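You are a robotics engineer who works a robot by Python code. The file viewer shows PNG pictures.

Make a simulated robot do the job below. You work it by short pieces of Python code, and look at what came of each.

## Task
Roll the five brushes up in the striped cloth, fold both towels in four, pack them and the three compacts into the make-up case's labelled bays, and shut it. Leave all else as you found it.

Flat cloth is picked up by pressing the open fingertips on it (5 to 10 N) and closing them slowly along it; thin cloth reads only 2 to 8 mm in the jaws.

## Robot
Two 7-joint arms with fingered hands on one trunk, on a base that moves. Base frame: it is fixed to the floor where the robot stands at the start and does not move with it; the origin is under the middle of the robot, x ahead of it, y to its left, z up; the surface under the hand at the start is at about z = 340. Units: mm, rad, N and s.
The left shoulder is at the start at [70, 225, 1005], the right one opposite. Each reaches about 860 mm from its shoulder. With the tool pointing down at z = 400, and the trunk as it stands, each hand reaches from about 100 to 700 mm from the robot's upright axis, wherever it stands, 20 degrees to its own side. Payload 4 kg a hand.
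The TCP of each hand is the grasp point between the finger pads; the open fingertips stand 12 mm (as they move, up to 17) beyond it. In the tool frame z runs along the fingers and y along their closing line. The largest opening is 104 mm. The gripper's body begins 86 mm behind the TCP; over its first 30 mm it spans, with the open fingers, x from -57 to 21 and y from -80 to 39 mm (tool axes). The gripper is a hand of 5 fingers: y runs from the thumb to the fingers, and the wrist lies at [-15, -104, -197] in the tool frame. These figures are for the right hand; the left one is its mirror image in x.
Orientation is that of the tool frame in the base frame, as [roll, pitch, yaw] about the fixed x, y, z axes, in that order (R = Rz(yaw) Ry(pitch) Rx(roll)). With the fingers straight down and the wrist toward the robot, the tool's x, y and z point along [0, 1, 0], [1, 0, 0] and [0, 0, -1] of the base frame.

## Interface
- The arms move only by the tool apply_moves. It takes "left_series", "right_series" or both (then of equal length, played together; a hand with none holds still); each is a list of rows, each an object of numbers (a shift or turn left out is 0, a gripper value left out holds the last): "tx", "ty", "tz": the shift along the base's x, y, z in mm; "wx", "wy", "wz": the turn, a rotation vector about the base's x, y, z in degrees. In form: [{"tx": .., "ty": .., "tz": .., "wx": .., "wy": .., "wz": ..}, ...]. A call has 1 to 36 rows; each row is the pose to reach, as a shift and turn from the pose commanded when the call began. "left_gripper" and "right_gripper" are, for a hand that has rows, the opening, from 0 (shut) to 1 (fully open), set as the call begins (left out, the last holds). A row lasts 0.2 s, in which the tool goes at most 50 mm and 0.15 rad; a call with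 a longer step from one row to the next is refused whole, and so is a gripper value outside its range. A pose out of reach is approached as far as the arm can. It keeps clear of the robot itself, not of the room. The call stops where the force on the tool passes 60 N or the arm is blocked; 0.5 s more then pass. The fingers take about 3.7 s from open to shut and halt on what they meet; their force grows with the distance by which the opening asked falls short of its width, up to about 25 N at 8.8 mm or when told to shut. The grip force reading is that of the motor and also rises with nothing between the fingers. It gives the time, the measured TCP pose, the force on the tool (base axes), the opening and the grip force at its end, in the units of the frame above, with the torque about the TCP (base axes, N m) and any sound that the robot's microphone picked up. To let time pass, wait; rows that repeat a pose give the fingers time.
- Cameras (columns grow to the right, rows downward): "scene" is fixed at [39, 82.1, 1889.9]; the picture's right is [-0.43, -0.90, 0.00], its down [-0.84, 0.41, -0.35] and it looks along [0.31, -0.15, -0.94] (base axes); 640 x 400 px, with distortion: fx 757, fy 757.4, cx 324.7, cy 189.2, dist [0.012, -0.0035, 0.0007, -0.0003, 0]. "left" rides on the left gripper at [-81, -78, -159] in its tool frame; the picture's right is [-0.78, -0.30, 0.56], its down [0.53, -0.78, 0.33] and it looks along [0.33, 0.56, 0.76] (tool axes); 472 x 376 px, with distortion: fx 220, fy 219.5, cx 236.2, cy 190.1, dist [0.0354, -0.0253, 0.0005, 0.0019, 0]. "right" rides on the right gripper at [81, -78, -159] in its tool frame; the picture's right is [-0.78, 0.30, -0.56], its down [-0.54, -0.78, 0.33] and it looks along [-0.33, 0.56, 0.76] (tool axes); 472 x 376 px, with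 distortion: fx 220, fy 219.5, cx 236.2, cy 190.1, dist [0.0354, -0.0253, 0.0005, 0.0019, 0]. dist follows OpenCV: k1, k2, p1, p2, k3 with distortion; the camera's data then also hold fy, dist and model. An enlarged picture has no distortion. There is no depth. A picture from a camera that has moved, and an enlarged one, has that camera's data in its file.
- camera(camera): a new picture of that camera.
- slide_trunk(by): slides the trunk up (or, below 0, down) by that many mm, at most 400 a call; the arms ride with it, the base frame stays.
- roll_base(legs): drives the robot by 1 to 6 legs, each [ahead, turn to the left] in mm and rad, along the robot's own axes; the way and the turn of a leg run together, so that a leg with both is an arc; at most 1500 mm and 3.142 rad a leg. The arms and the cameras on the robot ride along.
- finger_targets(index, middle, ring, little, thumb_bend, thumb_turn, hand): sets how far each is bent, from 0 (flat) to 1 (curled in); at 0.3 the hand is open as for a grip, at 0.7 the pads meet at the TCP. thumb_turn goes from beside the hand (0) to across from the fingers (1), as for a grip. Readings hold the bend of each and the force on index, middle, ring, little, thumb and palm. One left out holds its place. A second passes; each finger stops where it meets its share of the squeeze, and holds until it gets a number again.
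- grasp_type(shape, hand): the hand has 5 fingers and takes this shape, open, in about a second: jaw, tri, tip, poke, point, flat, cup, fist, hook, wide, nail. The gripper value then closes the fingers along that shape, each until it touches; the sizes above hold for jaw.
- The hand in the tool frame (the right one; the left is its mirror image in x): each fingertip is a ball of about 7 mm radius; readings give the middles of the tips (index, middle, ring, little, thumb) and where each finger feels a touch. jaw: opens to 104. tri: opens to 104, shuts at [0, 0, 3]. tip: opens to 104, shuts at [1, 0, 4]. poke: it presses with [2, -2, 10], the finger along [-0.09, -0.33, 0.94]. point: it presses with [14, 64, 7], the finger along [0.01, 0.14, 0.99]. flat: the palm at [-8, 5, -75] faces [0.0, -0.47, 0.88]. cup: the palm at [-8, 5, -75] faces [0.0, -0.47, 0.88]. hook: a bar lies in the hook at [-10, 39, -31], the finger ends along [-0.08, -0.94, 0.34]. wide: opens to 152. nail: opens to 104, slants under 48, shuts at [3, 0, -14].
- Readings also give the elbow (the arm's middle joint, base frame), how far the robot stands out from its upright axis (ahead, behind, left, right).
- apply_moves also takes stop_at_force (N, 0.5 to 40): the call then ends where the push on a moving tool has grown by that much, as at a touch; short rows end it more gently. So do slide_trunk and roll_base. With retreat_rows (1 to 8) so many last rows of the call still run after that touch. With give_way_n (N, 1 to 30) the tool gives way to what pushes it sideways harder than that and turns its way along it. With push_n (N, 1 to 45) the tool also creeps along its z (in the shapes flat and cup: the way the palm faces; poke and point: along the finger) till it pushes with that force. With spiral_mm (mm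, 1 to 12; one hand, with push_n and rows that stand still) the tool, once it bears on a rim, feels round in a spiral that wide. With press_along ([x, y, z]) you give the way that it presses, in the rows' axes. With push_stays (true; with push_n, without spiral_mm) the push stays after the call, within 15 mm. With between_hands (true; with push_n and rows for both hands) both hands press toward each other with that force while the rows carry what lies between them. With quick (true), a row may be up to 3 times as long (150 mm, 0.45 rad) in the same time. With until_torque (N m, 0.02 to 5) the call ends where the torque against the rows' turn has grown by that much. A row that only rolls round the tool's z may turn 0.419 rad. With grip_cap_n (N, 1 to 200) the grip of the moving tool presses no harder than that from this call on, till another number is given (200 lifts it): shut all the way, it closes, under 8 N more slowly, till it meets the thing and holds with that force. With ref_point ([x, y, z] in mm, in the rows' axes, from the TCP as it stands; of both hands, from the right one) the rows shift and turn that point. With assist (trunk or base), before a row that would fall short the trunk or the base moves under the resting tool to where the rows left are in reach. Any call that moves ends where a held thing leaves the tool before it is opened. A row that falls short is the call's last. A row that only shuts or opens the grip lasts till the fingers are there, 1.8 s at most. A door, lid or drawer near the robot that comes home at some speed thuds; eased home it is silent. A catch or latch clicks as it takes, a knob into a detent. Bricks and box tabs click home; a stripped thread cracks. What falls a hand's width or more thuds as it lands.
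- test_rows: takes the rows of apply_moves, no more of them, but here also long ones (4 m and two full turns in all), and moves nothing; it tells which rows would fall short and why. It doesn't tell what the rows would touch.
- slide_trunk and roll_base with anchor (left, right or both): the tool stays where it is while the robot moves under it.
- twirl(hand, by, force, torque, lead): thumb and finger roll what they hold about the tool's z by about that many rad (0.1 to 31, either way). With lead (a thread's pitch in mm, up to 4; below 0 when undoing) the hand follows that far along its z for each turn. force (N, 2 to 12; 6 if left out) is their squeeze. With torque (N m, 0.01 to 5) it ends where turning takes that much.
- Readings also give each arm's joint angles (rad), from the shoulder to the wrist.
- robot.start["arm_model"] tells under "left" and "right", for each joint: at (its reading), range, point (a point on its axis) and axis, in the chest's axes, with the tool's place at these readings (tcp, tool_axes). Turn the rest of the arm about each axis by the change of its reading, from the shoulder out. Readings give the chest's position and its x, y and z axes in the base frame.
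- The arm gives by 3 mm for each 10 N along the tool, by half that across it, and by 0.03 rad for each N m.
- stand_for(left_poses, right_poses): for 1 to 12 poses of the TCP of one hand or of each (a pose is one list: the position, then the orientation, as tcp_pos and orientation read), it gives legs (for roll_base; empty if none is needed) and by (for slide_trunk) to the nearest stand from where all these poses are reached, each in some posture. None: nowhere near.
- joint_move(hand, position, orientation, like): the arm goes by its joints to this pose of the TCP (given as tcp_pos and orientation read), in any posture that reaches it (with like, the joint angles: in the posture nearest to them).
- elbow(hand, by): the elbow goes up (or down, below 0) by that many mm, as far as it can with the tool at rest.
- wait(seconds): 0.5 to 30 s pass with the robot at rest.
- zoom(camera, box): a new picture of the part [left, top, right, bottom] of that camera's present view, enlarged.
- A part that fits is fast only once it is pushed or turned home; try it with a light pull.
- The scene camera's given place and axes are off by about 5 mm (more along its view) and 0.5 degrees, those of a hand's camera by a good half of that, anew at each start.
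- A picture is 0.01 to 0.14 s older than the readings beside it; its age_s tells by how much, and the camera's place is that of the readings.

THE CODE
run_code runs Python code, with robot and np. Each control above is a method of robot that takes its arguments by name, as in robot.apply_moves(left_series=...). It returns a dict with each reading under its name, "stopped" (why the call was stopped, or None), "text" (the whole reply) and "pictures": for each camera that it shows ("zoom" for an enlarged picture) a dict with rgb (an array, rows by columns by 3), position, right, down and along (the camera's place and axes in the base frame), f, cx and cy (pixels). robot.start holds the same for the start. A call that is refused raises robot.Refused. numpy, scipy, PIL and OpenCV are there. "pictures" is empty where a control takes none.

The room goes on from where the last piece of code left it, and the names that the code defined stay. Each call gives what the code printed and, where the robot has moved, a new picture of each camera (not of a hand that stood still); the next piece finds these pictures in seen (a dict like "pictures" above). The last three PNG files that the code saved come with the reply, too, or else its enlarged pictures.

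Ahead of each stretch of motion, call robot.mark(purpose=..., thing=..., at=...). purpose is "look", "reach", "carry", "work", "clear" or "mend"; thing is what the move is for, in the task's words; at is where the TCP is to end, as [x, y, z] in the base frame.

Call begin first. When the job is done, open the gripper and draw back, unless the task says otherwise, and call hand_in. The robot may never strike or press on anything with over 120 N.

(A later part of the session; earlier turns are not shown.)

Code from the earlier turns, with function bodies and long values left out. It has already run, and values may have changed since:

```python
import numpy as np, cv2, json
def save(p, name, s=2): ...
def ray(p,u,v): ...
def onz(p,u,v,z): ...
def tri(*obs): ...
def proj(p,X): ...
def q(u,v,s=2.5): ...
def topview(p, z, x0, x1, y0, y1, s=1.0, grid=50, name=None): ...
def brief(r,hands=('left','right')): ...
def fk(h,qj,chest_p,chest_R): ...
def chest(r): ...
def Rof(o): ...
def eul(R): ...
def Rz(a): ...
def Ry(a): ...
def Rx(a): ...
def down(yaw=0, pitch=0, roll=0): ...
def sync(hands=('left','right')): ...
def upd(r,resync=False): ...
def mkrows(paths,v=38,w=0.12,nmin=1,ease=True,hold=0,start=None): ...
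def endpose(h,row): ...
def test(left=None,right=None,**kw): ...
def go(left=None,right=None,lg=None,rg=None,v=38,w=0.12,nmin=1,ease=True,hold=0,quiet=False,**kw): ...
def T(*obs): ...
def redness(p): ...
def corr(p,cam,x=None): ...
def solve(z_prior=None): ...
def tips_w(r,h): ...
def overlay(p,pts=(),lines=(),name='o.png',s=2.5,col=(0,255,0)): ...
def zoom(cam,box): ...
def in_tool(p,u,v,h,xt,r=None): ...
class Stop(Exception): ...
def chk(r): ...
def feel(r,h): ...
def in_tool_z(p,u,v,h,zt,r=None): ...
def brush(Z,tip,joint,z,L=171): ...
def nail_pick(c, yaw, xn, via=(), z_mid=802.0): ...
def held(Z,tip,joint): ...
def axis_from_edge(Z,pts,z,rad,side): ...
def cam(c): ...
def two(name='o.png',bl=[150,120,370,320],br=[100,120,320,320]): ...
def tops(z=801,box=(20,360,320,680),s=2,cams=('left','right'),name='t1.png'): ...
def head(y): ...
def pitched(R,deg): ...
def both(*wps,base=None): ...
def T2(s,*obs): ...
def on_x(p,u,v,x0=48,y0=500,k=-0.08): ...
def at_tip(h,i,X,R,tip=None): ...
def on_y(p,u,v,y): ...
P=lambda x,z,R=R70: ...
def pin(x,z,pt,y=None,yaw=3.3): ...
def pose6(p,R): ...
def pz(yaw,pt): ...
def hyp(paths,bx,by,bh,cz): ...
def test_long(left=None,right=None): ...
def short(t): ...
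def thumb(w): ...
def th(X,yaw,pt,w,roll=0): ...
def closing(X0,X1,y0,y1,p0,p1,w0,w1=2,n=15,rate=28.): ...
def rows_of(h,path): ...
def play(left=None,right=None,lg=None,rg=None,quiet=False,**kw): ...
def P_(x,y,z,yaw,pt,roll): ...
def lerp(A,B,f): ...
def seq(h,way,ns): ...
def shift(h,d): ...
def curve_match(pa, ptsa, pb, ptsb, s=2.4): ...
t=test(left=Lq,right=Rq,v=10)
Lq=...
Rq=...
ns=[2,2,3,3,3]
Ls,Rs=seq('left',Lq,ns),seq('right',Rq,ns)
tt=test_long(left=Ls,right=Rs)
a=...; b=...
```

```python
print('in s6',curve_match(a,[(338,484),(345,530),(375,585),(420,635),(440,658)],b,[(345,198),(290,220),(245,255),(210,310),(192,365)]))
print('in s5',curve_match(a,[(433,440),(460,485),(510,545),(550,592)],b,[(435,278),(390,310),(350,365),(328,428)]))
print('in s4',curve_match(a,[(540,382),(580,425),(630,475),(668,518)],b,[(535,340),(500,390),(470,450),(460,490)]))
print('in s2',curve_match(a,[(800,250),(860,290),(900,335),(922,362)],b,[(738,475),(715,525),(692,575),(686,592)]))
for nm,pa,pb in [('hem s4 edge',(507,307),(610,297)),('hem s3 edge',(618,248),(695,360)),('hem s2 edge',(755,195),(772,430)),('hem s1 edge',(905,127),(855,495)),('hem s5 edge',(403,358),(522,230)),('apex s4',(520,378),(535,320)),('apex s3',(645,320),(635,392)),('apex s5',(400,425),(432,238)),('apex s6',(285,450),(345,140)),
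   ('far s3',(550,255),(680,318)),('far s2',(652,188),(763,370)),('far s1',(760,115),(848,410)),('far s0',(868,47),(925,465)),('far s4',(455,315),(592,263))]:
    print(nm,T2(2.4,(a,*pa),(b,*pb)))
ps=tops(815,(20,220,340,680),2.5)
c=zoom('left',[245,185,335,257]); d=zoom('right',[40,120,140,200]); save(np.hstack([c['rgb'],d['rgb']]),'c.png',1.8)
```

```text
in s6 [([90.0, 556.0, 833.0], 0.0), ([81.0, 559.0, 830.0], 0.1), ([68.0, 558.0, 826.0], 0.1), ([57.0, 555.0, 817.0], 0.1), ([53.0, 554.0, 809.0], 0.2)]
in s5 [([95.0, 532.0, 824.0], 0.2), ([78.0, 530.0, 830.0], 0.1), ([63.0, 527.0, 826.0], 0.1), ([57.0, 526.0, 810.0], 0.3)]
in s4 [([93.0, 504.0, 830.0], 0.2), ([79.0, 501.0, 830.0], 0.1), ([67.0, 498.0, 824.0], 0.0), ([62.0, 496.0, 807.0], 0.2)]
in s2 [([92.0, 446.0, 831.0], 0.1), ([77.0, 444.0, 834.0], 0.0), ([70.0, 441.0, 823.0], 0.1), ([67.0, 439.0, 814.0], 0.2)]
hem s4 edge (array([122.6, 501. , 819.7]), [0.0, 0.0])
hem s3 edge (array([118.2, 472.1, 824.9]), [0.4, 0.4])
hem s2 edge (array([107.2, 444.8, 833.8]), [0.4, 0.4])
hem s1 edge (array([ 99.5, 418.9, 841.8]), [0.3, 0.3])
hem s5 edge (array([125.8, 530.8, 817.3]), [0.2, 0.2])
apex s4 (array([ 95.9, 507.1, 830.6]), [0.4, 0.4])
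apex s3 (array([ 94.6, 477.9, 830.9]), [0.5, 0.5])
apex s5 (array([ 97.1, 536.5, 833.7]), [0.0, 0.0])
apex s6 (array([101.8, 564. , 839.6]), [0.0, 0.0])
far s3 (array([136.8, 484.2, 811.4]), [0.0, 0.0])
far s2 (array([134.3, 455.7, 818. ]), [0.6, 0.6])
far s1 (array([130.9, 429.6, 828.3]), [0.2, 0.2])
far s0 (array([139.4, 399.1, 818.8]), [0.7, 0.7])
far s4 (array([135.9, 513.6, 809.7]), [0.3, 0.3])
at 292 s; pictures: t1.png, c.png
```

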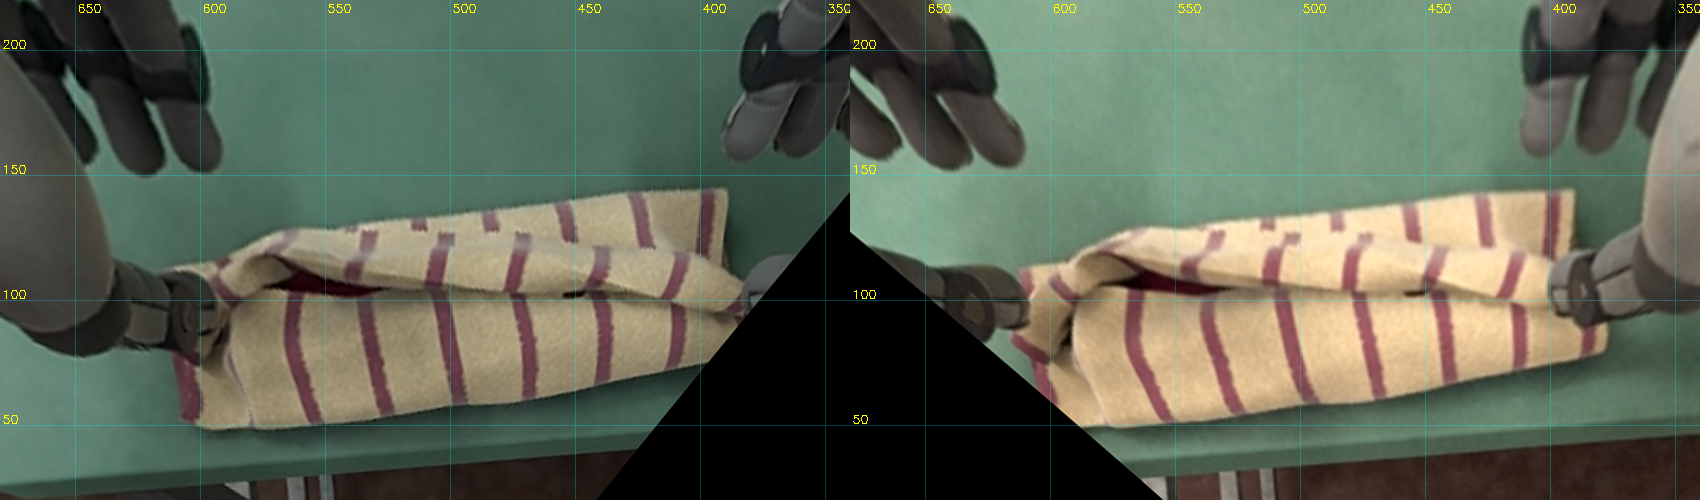

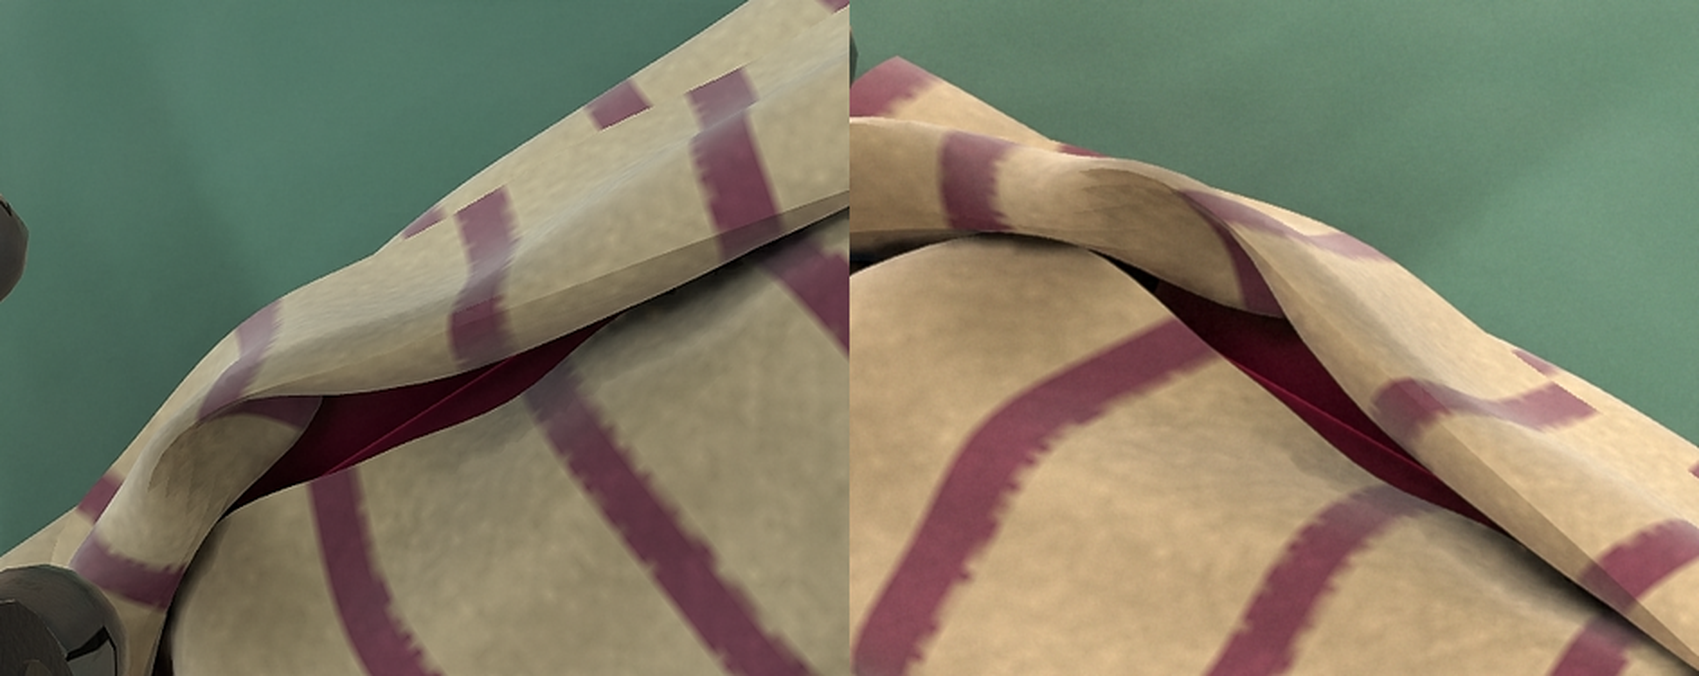

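```python
Lq=[P_(110,566,872,3,-8,-10)]; Rq=[P_(98,408,872,6,0,10)]
tt=test_long(left=Lq,right=Rq); print(tt)
robot.mark(purpose='mend',thing='striped cloth',at=Lq[-1][0].tolist())
r=go(left=Lq,right=Rq,lg=36/104,rg=30/104,nmin=4); print(tips_w(r,'left').round(),tips_w(r,'right').round())
a=zoom('left',[200,120,470,336]); save(a,'a.png',2.4)
b=zoom('right',[0,110,280,334]); save(b,'b.png',2.4)
```

```text
every row is in reach
t 293.6 stopped: None | base [-340.9, 217.2, 0.292] chest [-342.8, 217.1, 1227.9]
  left pos [110.3, 566.0, 872.2] ori [-3.0, 0.178, 1.624] F [0.6, -0.8, -0.6] w 34.5 gf 0.0 elbow [-232.0, 757.0, 1158.0]
  right pos [97.4, 408.6, 871.5] ori [3.142, -0.178, 1.676] F [-1.5, -1.5, 1.5] w 27.9 gf 0.1 elbow [-48.0, 65.0, 944.0]
[[135. 560. 866.]
 [133. 577. 863.]
 [135. 594. 864.]
 [136. 612. 872.]
 [ 84. 565. 873.]] [[119. 417. 868.]
 [120. 401. 867.]
 [124. 384. 866.]
 [126. 366. 875.]
 [ 74. 406. 869.]]
at 294 s; pictures: scene, right, left, a.png, b.png
```

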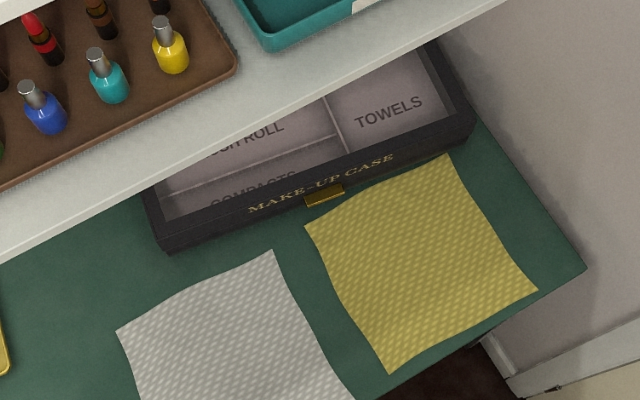

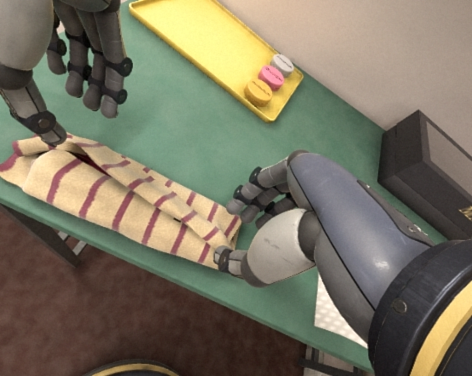

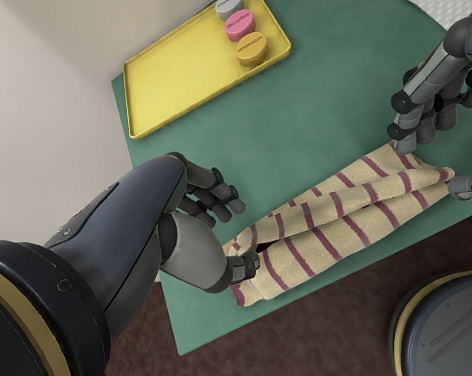

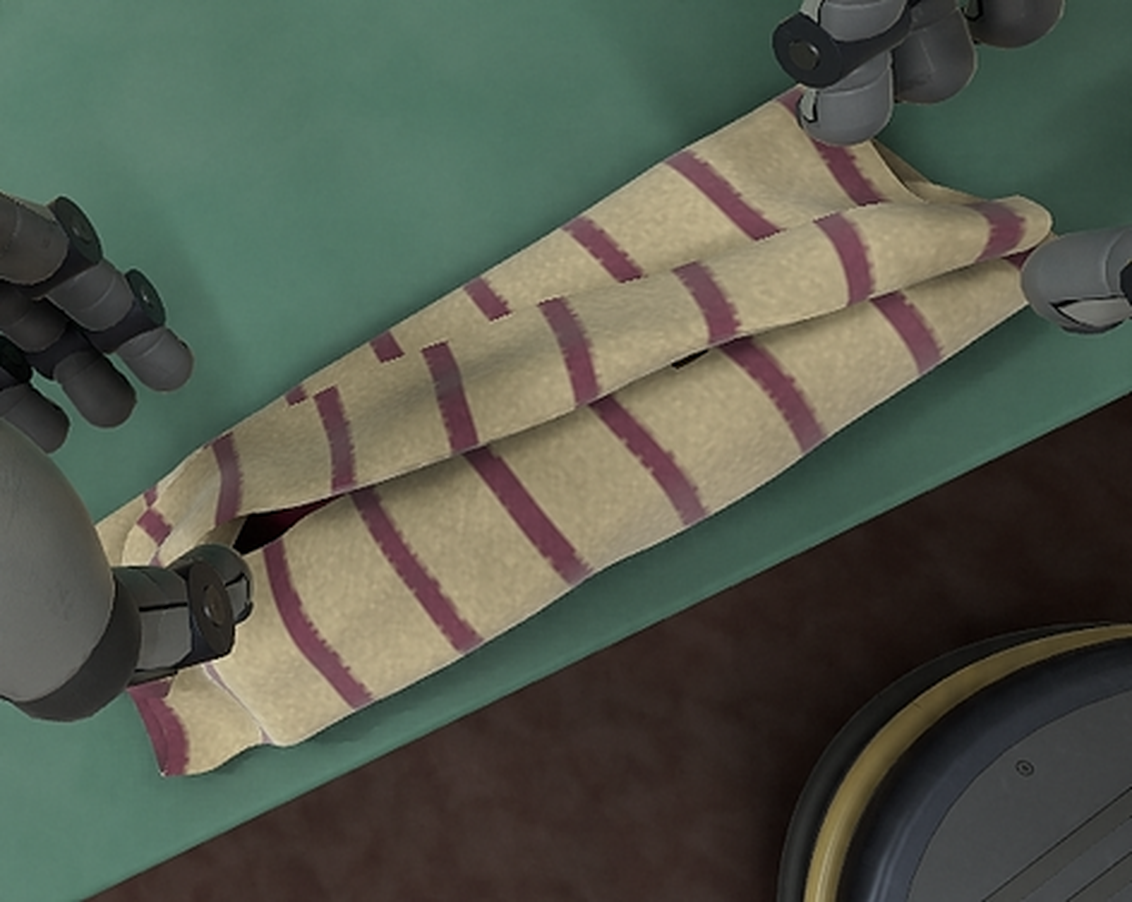

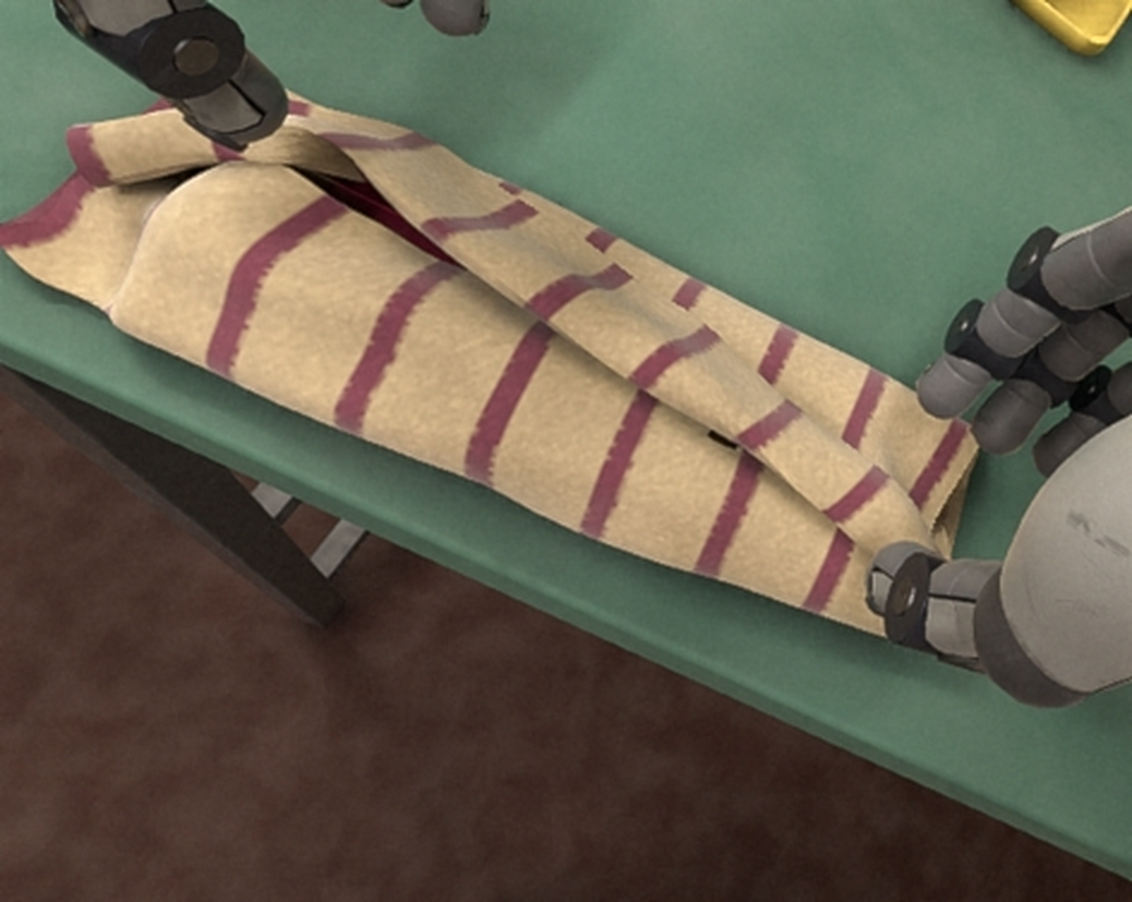

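```python
for nm,pa,pb in [('s6 edge',(222,438),(428,140)),('s6 apex',(226,524),(322,138)),('s5 edge',(326,392),(530,206)),('s5 apex',(345,490),(430,230)),('s1 edge',(828,218),(882,473)),('s1 apex',(860,300),(833,517)),('s2 edge',(688,266),(795,406)),('s2 apex',(724,342),(745,445)),('s1 main',(765,234),(852,443)),('s0 main',(865,202),(920,505)),('s8 apex',(140,688),(95,183)),('s1 in',(888,296),(843,537)),('s1 near',(930,368),(815,608))]:
    print(nm,T2(2.4,(a,*pa),(b,*pb)))
```

```text
s6 edge (array([126.7, 561.9, 816.4]), [0.6, 0.6])
s6 apex (array([ 99.3, 562.7, 844.5]), [0.2, 0.2])
s5 edge (array([125.6, 530.9, 818.1]), [0.5, 0.5])
s5 apex (array([ 96.4, 534.6, 839.6]), [0.3, 0.3])
s1 edge (array([109.5, 414.8, 830.6]), [0.3, 0.3])
s1 apex (array([ 90.5, 421.4, 834.9]), [0.1, 0.1])
s2 edge (array([113.2, 443.3, 828.5]), [0.1, 0.1])
s2 apex (array([ 93.1, 448.8, 838.2]), [0.1, 0.1])
s1 main (array([113.1, 425.5, 827.6]), [0.2, 0.2])
s0 main (array([113.8, 398.9, 814.6]), [0.7, 0.7])
s8 apex (array([ 77.5, 612.8, 799.4]), [1.3, 1.3])
s1 in (array([ 89. , 416.1, 832.3]), [0.5, 0.5])
s1 near (array([ 74.5, 411.8, 817.6]), [0.1, 0.1])
at 294 s; pictures: none, as the robot has not moved
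```

```python
a=zoom('left',[370,135,470,215]); save(a,'a.png',2.2)
b=zoom('right',[170,190,270,270]); save(b,'b.png',2.2)
for z in (815,825,835):
    print(z,[onz(a,u/2.2,v/2.2,z).round() for u,v in [(870,290),(800,320),(760,240)]])
```

```text
815 [array([101., 368., 815.]), array([101., 373., 815.]), array([109., 371., 815.])]
825 [array([ 99., 374., 825.]), array([ 99., 379., 825.]), array([106., 377., 825.])]
835 [array([ 97., 380., 835.]), array([ 97., 385., 835.]), array([104., 383., 835.])]
at 294 s; pictures: a.png, b.png
```

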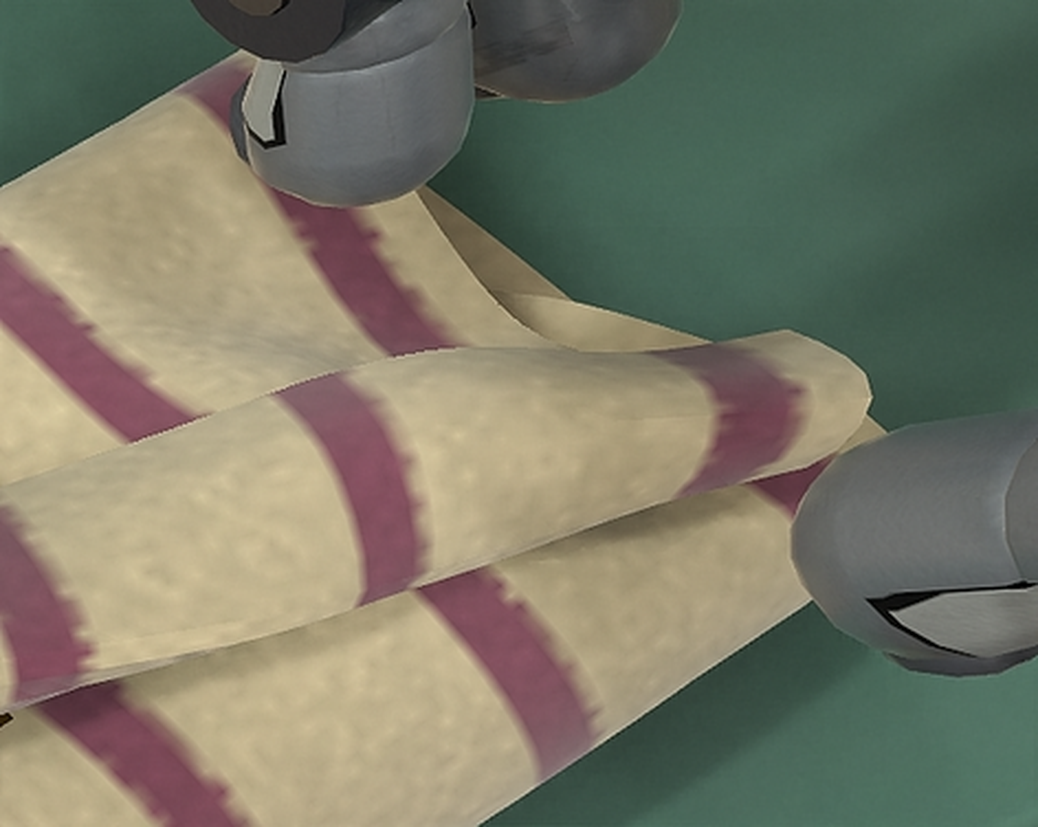

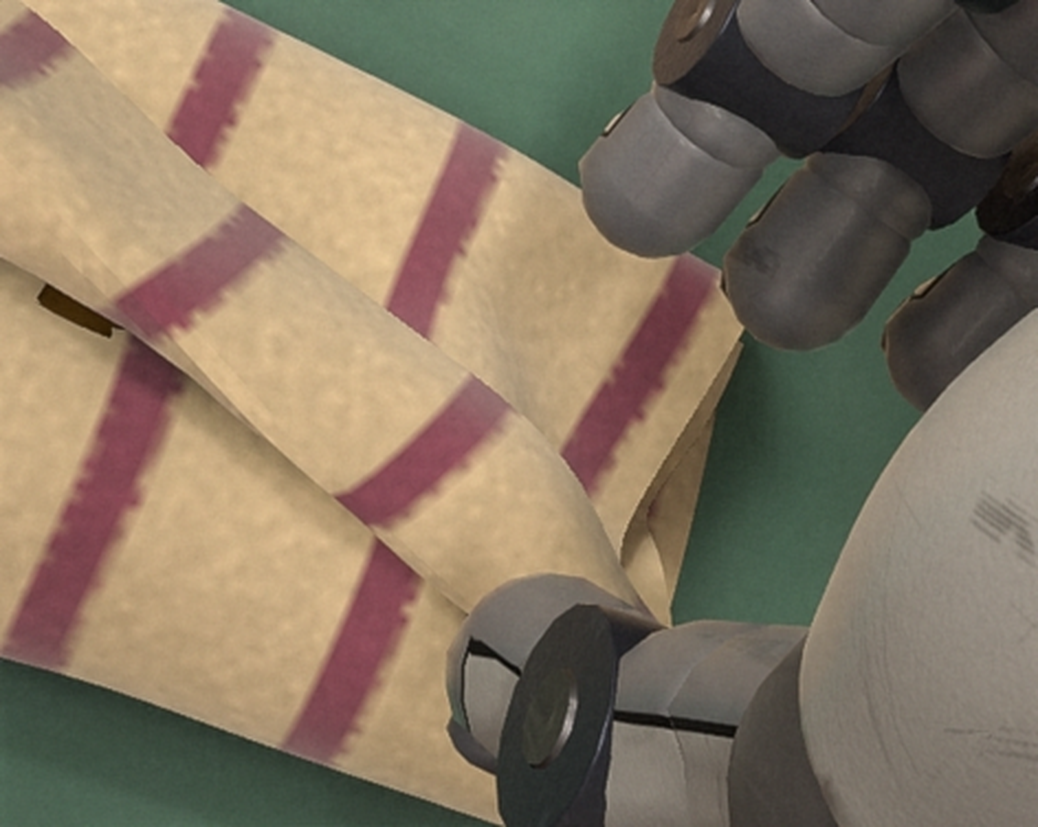

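```python
Lq=[P_(108,564,844,3,0,-10)]; Rq=[P_(95,401,834.5,6,0,10)]
r=go(left=Lq,right=Rq,v=12)
Lq=[P_(101,564,844,3,0,-10)]; Rq=[P_(94,401,835,6,0,10)]
Ls,Rs=seq('left',Lq,[5]),seq('right',Rq,[5])
r=play(left=Ls+Lq*3,right=Rs+Rq*3,lg=0,rg=0,grip_cap_n=14)
Lq=[P_(112,565,852,3,-5,-10)]; Rq=[P_(110,403,850,6,-5,10)]
r=go(left=Lq,right=Rq,v=8)
a=zoom('left',[200,120,470,336]); save(a,'a.png',2.4)
b=zoom('right',[0,80,280,304]); save(b,'b.png',2.4)
```

```text
t 295.0 stopped: None | base [-340.9, 217.2, 0.292] chest [-343.0, 217.1, 1228.8]
  left pos [107.7, 564.6, 843.9] ori [-3.136, 0.176, 1.619] F [1.0, -2.3, 1.0] w 34.5 gf 0.0 elbow [-251.0, 758.0, 1138.0]
  right pos [93.8, 401.1, 834.0] ori [3.14, -0.178, 1.678] F [1.0, -2.4, 2.3] w 27.9 gf 0.1 elbow [-58.0, 47.0, 937.0]
t 297.1 stopped: None | base [-340.9, 217.2, 0.292] chest [-343.0, 217.0, 1228.7]
  left pos [101.4, 564.4, 843.6] ori [-3.136, 0.176, 1.619] F [1.6, -3.3, -0.3] w 0.0 gf 14.2 elbow [-256.0, 759.0, 1139.0]
  right pos [93.9, 401.2, 834.2] ori [3.14, -0.178, 1.678] F [1.1, -2.0, 2.3] w 0.0 gf 13.7 elbow [-58.0, 48.0, 937.0]
t 298.6 stopped: None | base [-340.9, 217.2, 0.292] chest [-343.2, 217.0, 1228.7]
  left pos [112.4, 564.3, 851.7] ori [-3.053, 0.177, 1.623] F [0.8, -3.7, -0.5] w 0.0 gf 13.8 elbow [-235.0, 755.0, 1145.0]
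  right pos [109.1, 403.3, 850.0] ori [-3.06, -0.177, 1.675] F [-0.6, 0.8, 1.8] w 0.0 gf 13.8 elbow [-44.0, 59.0, 947.0]
at 299 s; pictures: scene, right, left, a.png, b.png
```

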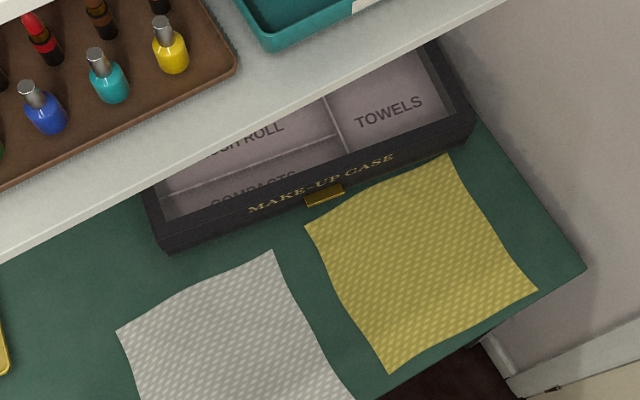

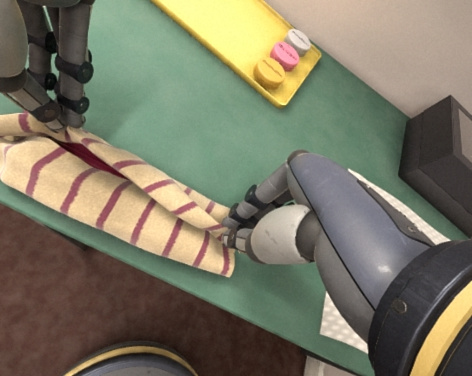

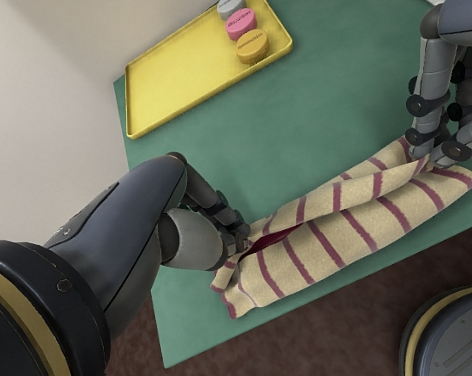

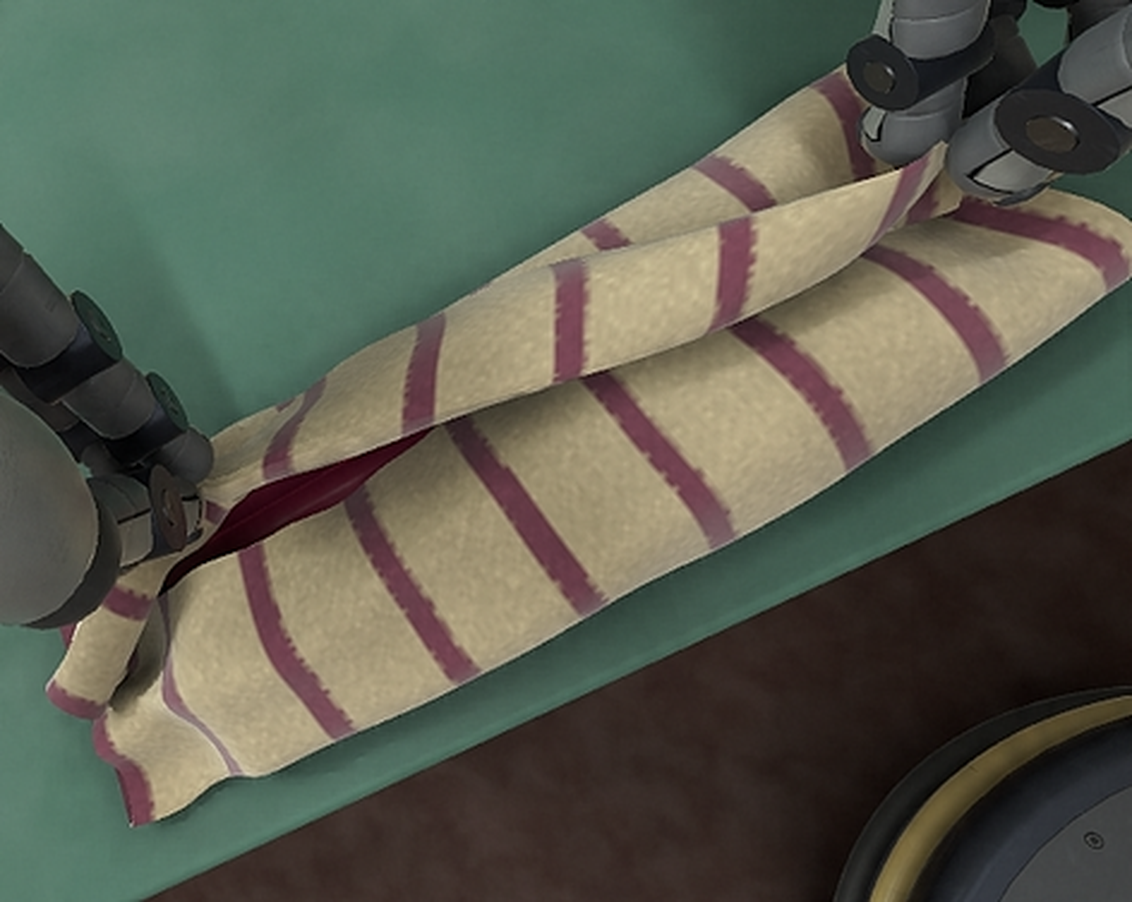

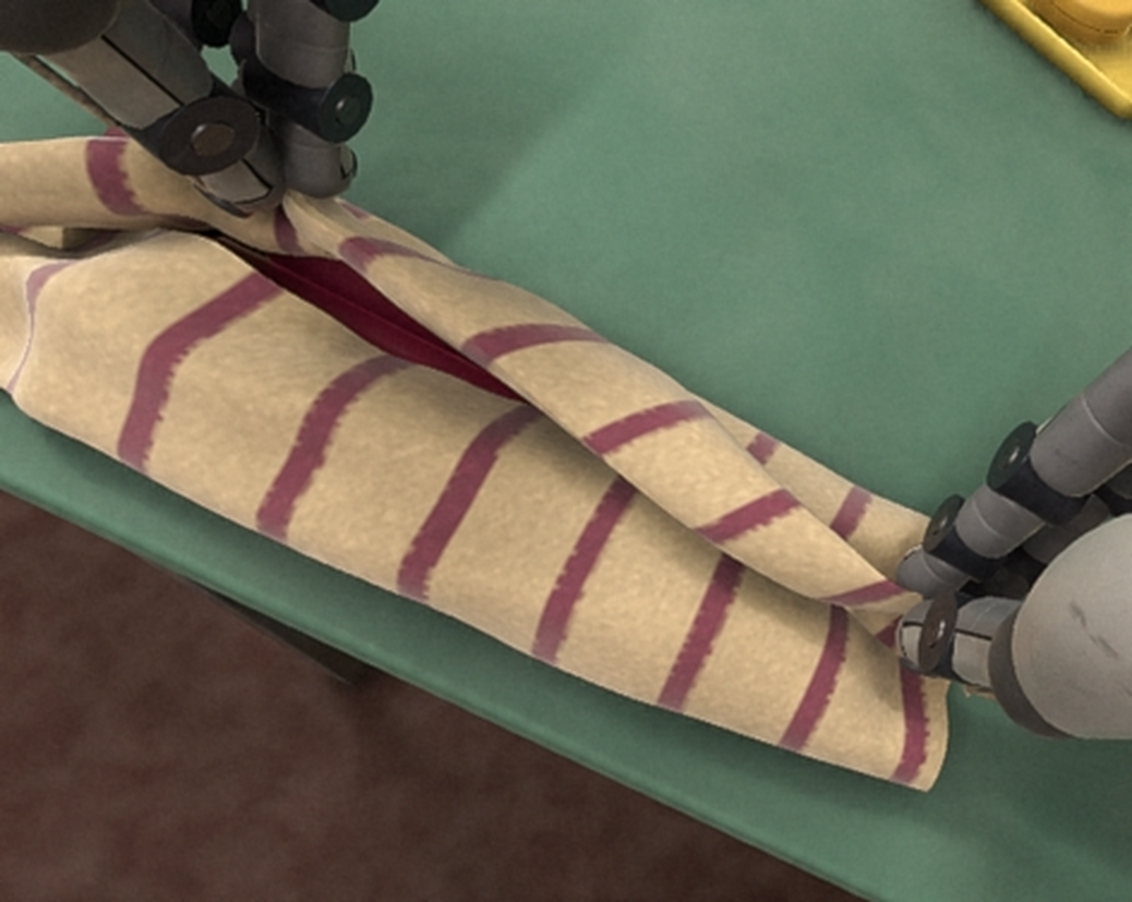

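```python
Lq=[P_(130,567,858,4,0,-9),P_(153,570,850,5,5,-8),P_(174,573,833,6,10,-7),P_(188,575,822,6,14,-6),P_(207,577,819,6,16,-6)]
Rq=[P_(138,403,870,6,-8,9),P_(176,402,862,6,-14,8),P_(205,401,839,6,-20,7),P_(219,401,823,6,-22,6),P_(238,402,819,6,-22,6)]
t=test(left=Lq,right=Rq,v=11)
if 'every row' in t['text']:
    r=go(left=Lq,right=Rq,v=11)
    ps=tops(805,(20,300,340,680),2.5)
    a=cam('left');b=cam('right'); save(np.hstack([a['rgb'],b['rgb']]),'a.png',1.8)
```

```text
16 rows: every row is in reach
left fingertips at the last pose, as now bent (base frame): [[210.0, 574.0, 816.0], [210.0, 588.0, 814.0], [204.0, 604.0, 816.0], [201.0, 621.0, 827.0], [201.0, 580.0, 814.0]]
right fingertips at the last pose, as now bent (base frame): [[240.0, 407.0, 812.0], [241.0, 392.0, 811.0], [240.0, 374.0, 816.0], [248.0, 359.0, 825.0], [230.0, 399.0, 817.0]]
t 302.4 stopped: None | base [-340.9, 217.2, 0.292] chest [-343.2, 217.0, 1228.9]
  left pos [207.4, 572.4, 819.6] ori [2.867, 0.116, 1.669] F [3.3, -13.8, 0.1] w 0.0 gf 14.2 elbow [-212.0, 719.0, 1082.0]
  right pos [235.4, 406.2, 819.4] ori [-2.757, -0.108, 1.677] F [-3.5, 7.9, -0.3] w 0.0 gf 14.2 elbow [30.0, 117.0, 1026.0]
at 303 s; pictures: scene, right, left, t1.png, a.png
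```

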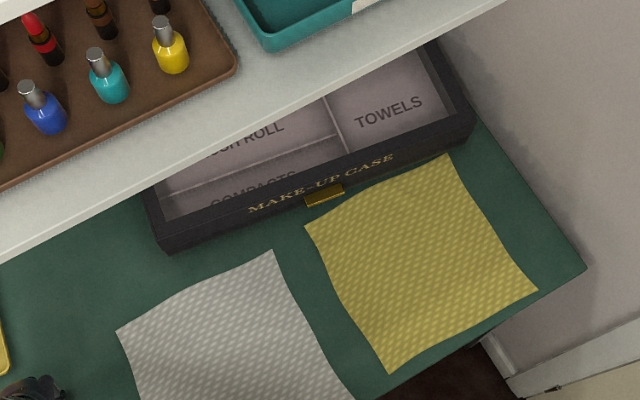

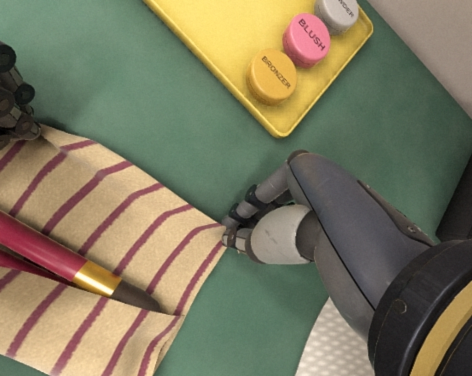

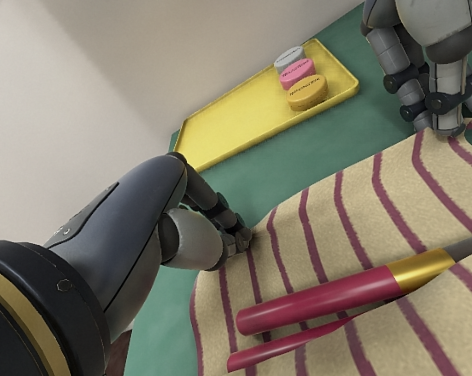

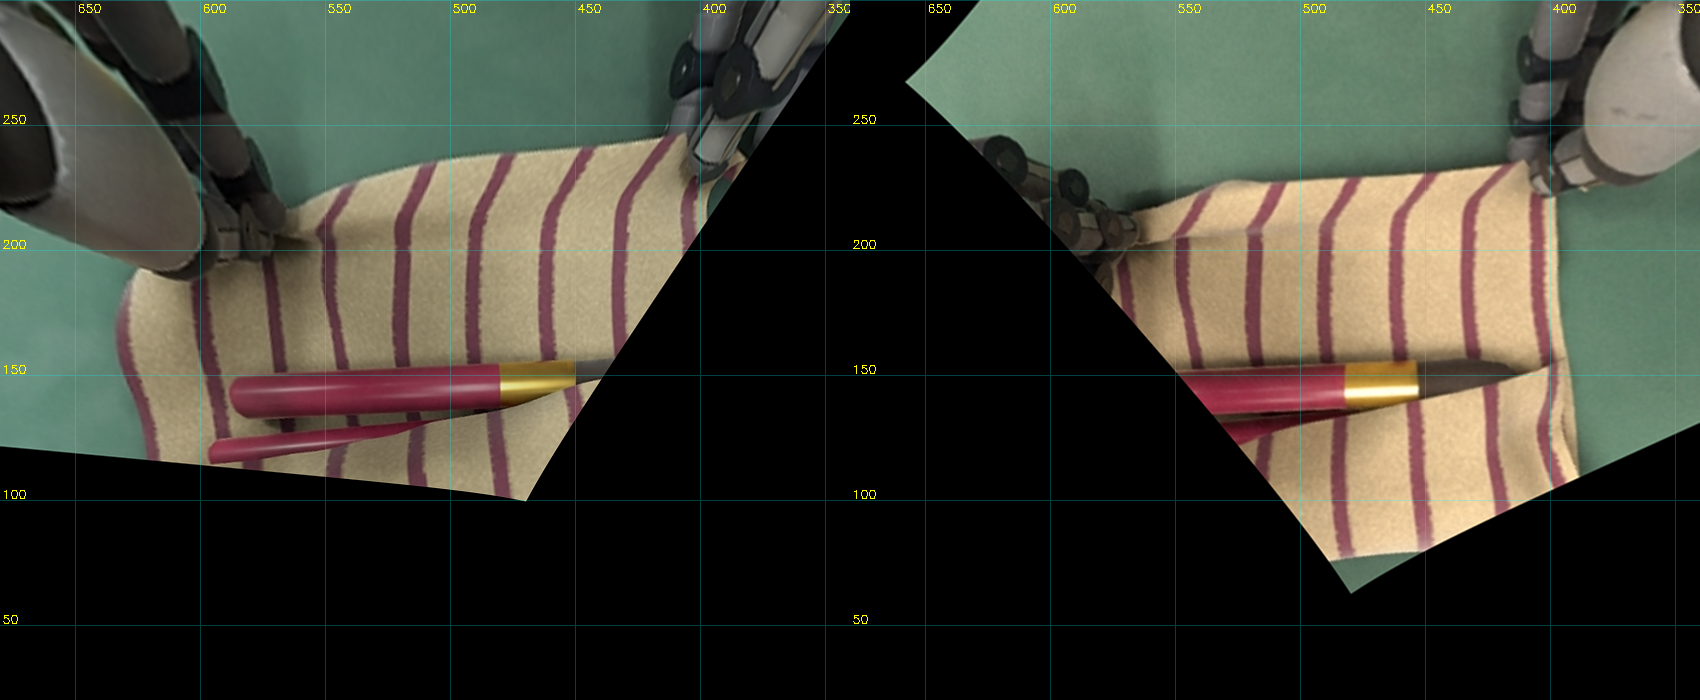

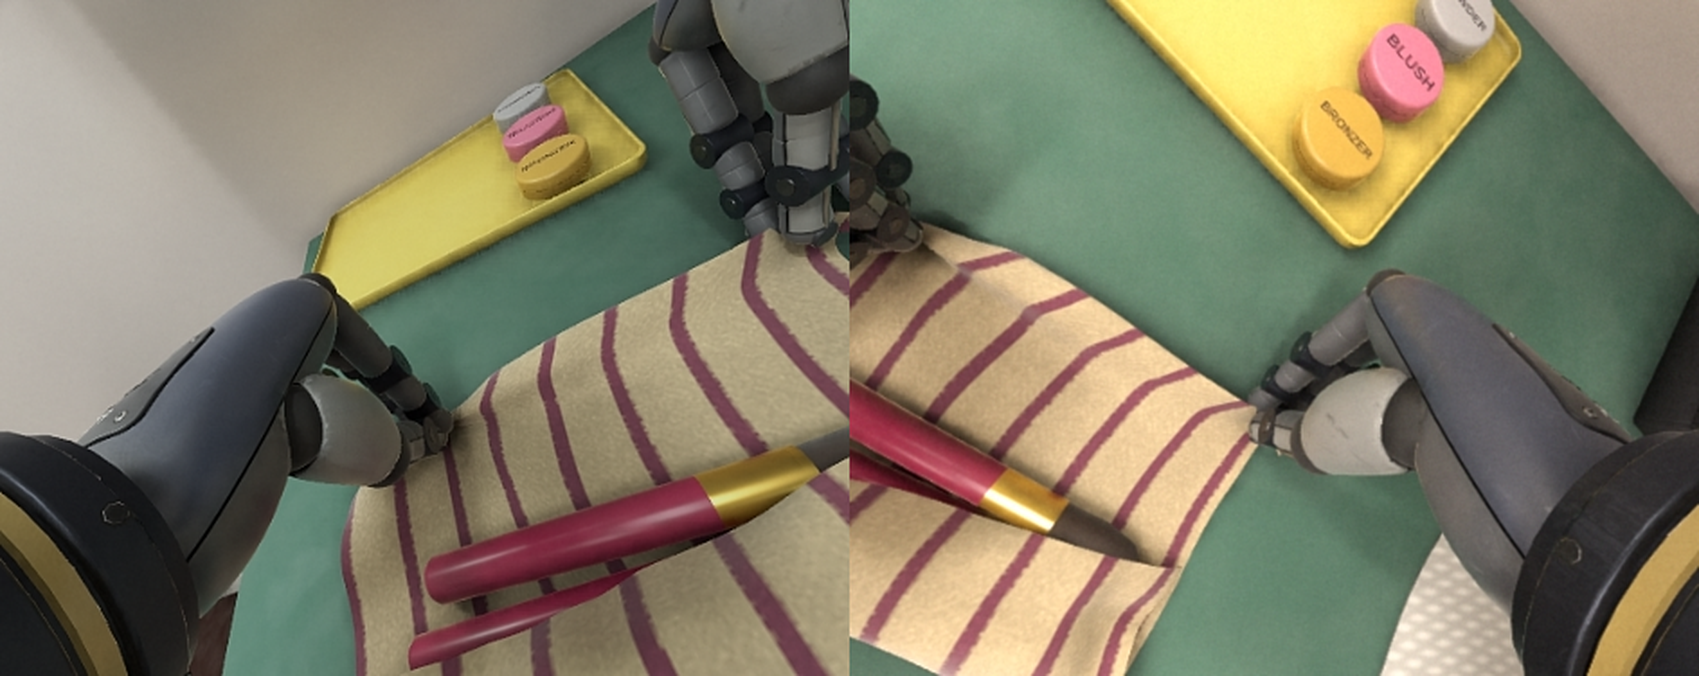

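```python
sync()
Lq=[P_(207.4,572.4,820,6,16,-6),P_(209,572,826,6,14,-6),P_(205,570,858,6,8,-8),P_(125,564,878,5,0,-13)]
Rq=[P_(236,406,820,6,-22,6),P_(243,406,826,6,-22,6),P_(240,410,858,6,-14,8),P_(135,440,878,6,0,13)]
ns=[2,2,2,6]
Ls,Rs=seq('left',Lq,ns),seq('right',Rq,ns)
tt=test_long(left=Ls,right=Rs); print(tt)
if 'every row' in tt:
    robot.mark(purpose='reach',thing='striped cloth',at=Lq[-1][0].tolist())
    r=play(left=Ls,right=Rs,lg=70/104,rg=70/104)
    ps=tops(812,(20,300,340,680),2.5)
    a=zoom('left',[190,120,470,344]); save(a,'a.png',2.4)
    b=zoom('right',[0,120,280,344]); save(b,'b.png',2.4)
```

```text
every row is in reach
t 306.7 stopped: None | base [-340.9, 217.2, 0.292] chest [-342.5, 217.1, 1228.3]
  left pos [124.7, 568.7, 877.0] ori [3.138, 0.216, 1.659] F [1.1, -1.0, -1.6] w 70.2 gf 0.1 elbow [-247.0, 760.0, 1152.0]
  right pos [137.1, 436.0, 877.4] ori [-3.14, -0.225, 1.668] F [0.5, -1.7, 2.3] w 71.1 gf 0.1 elbow [-18.0, 78.0, 967.0]
at 307 s; pictures: scene, right, left, t1.png, a.png, b.png
```

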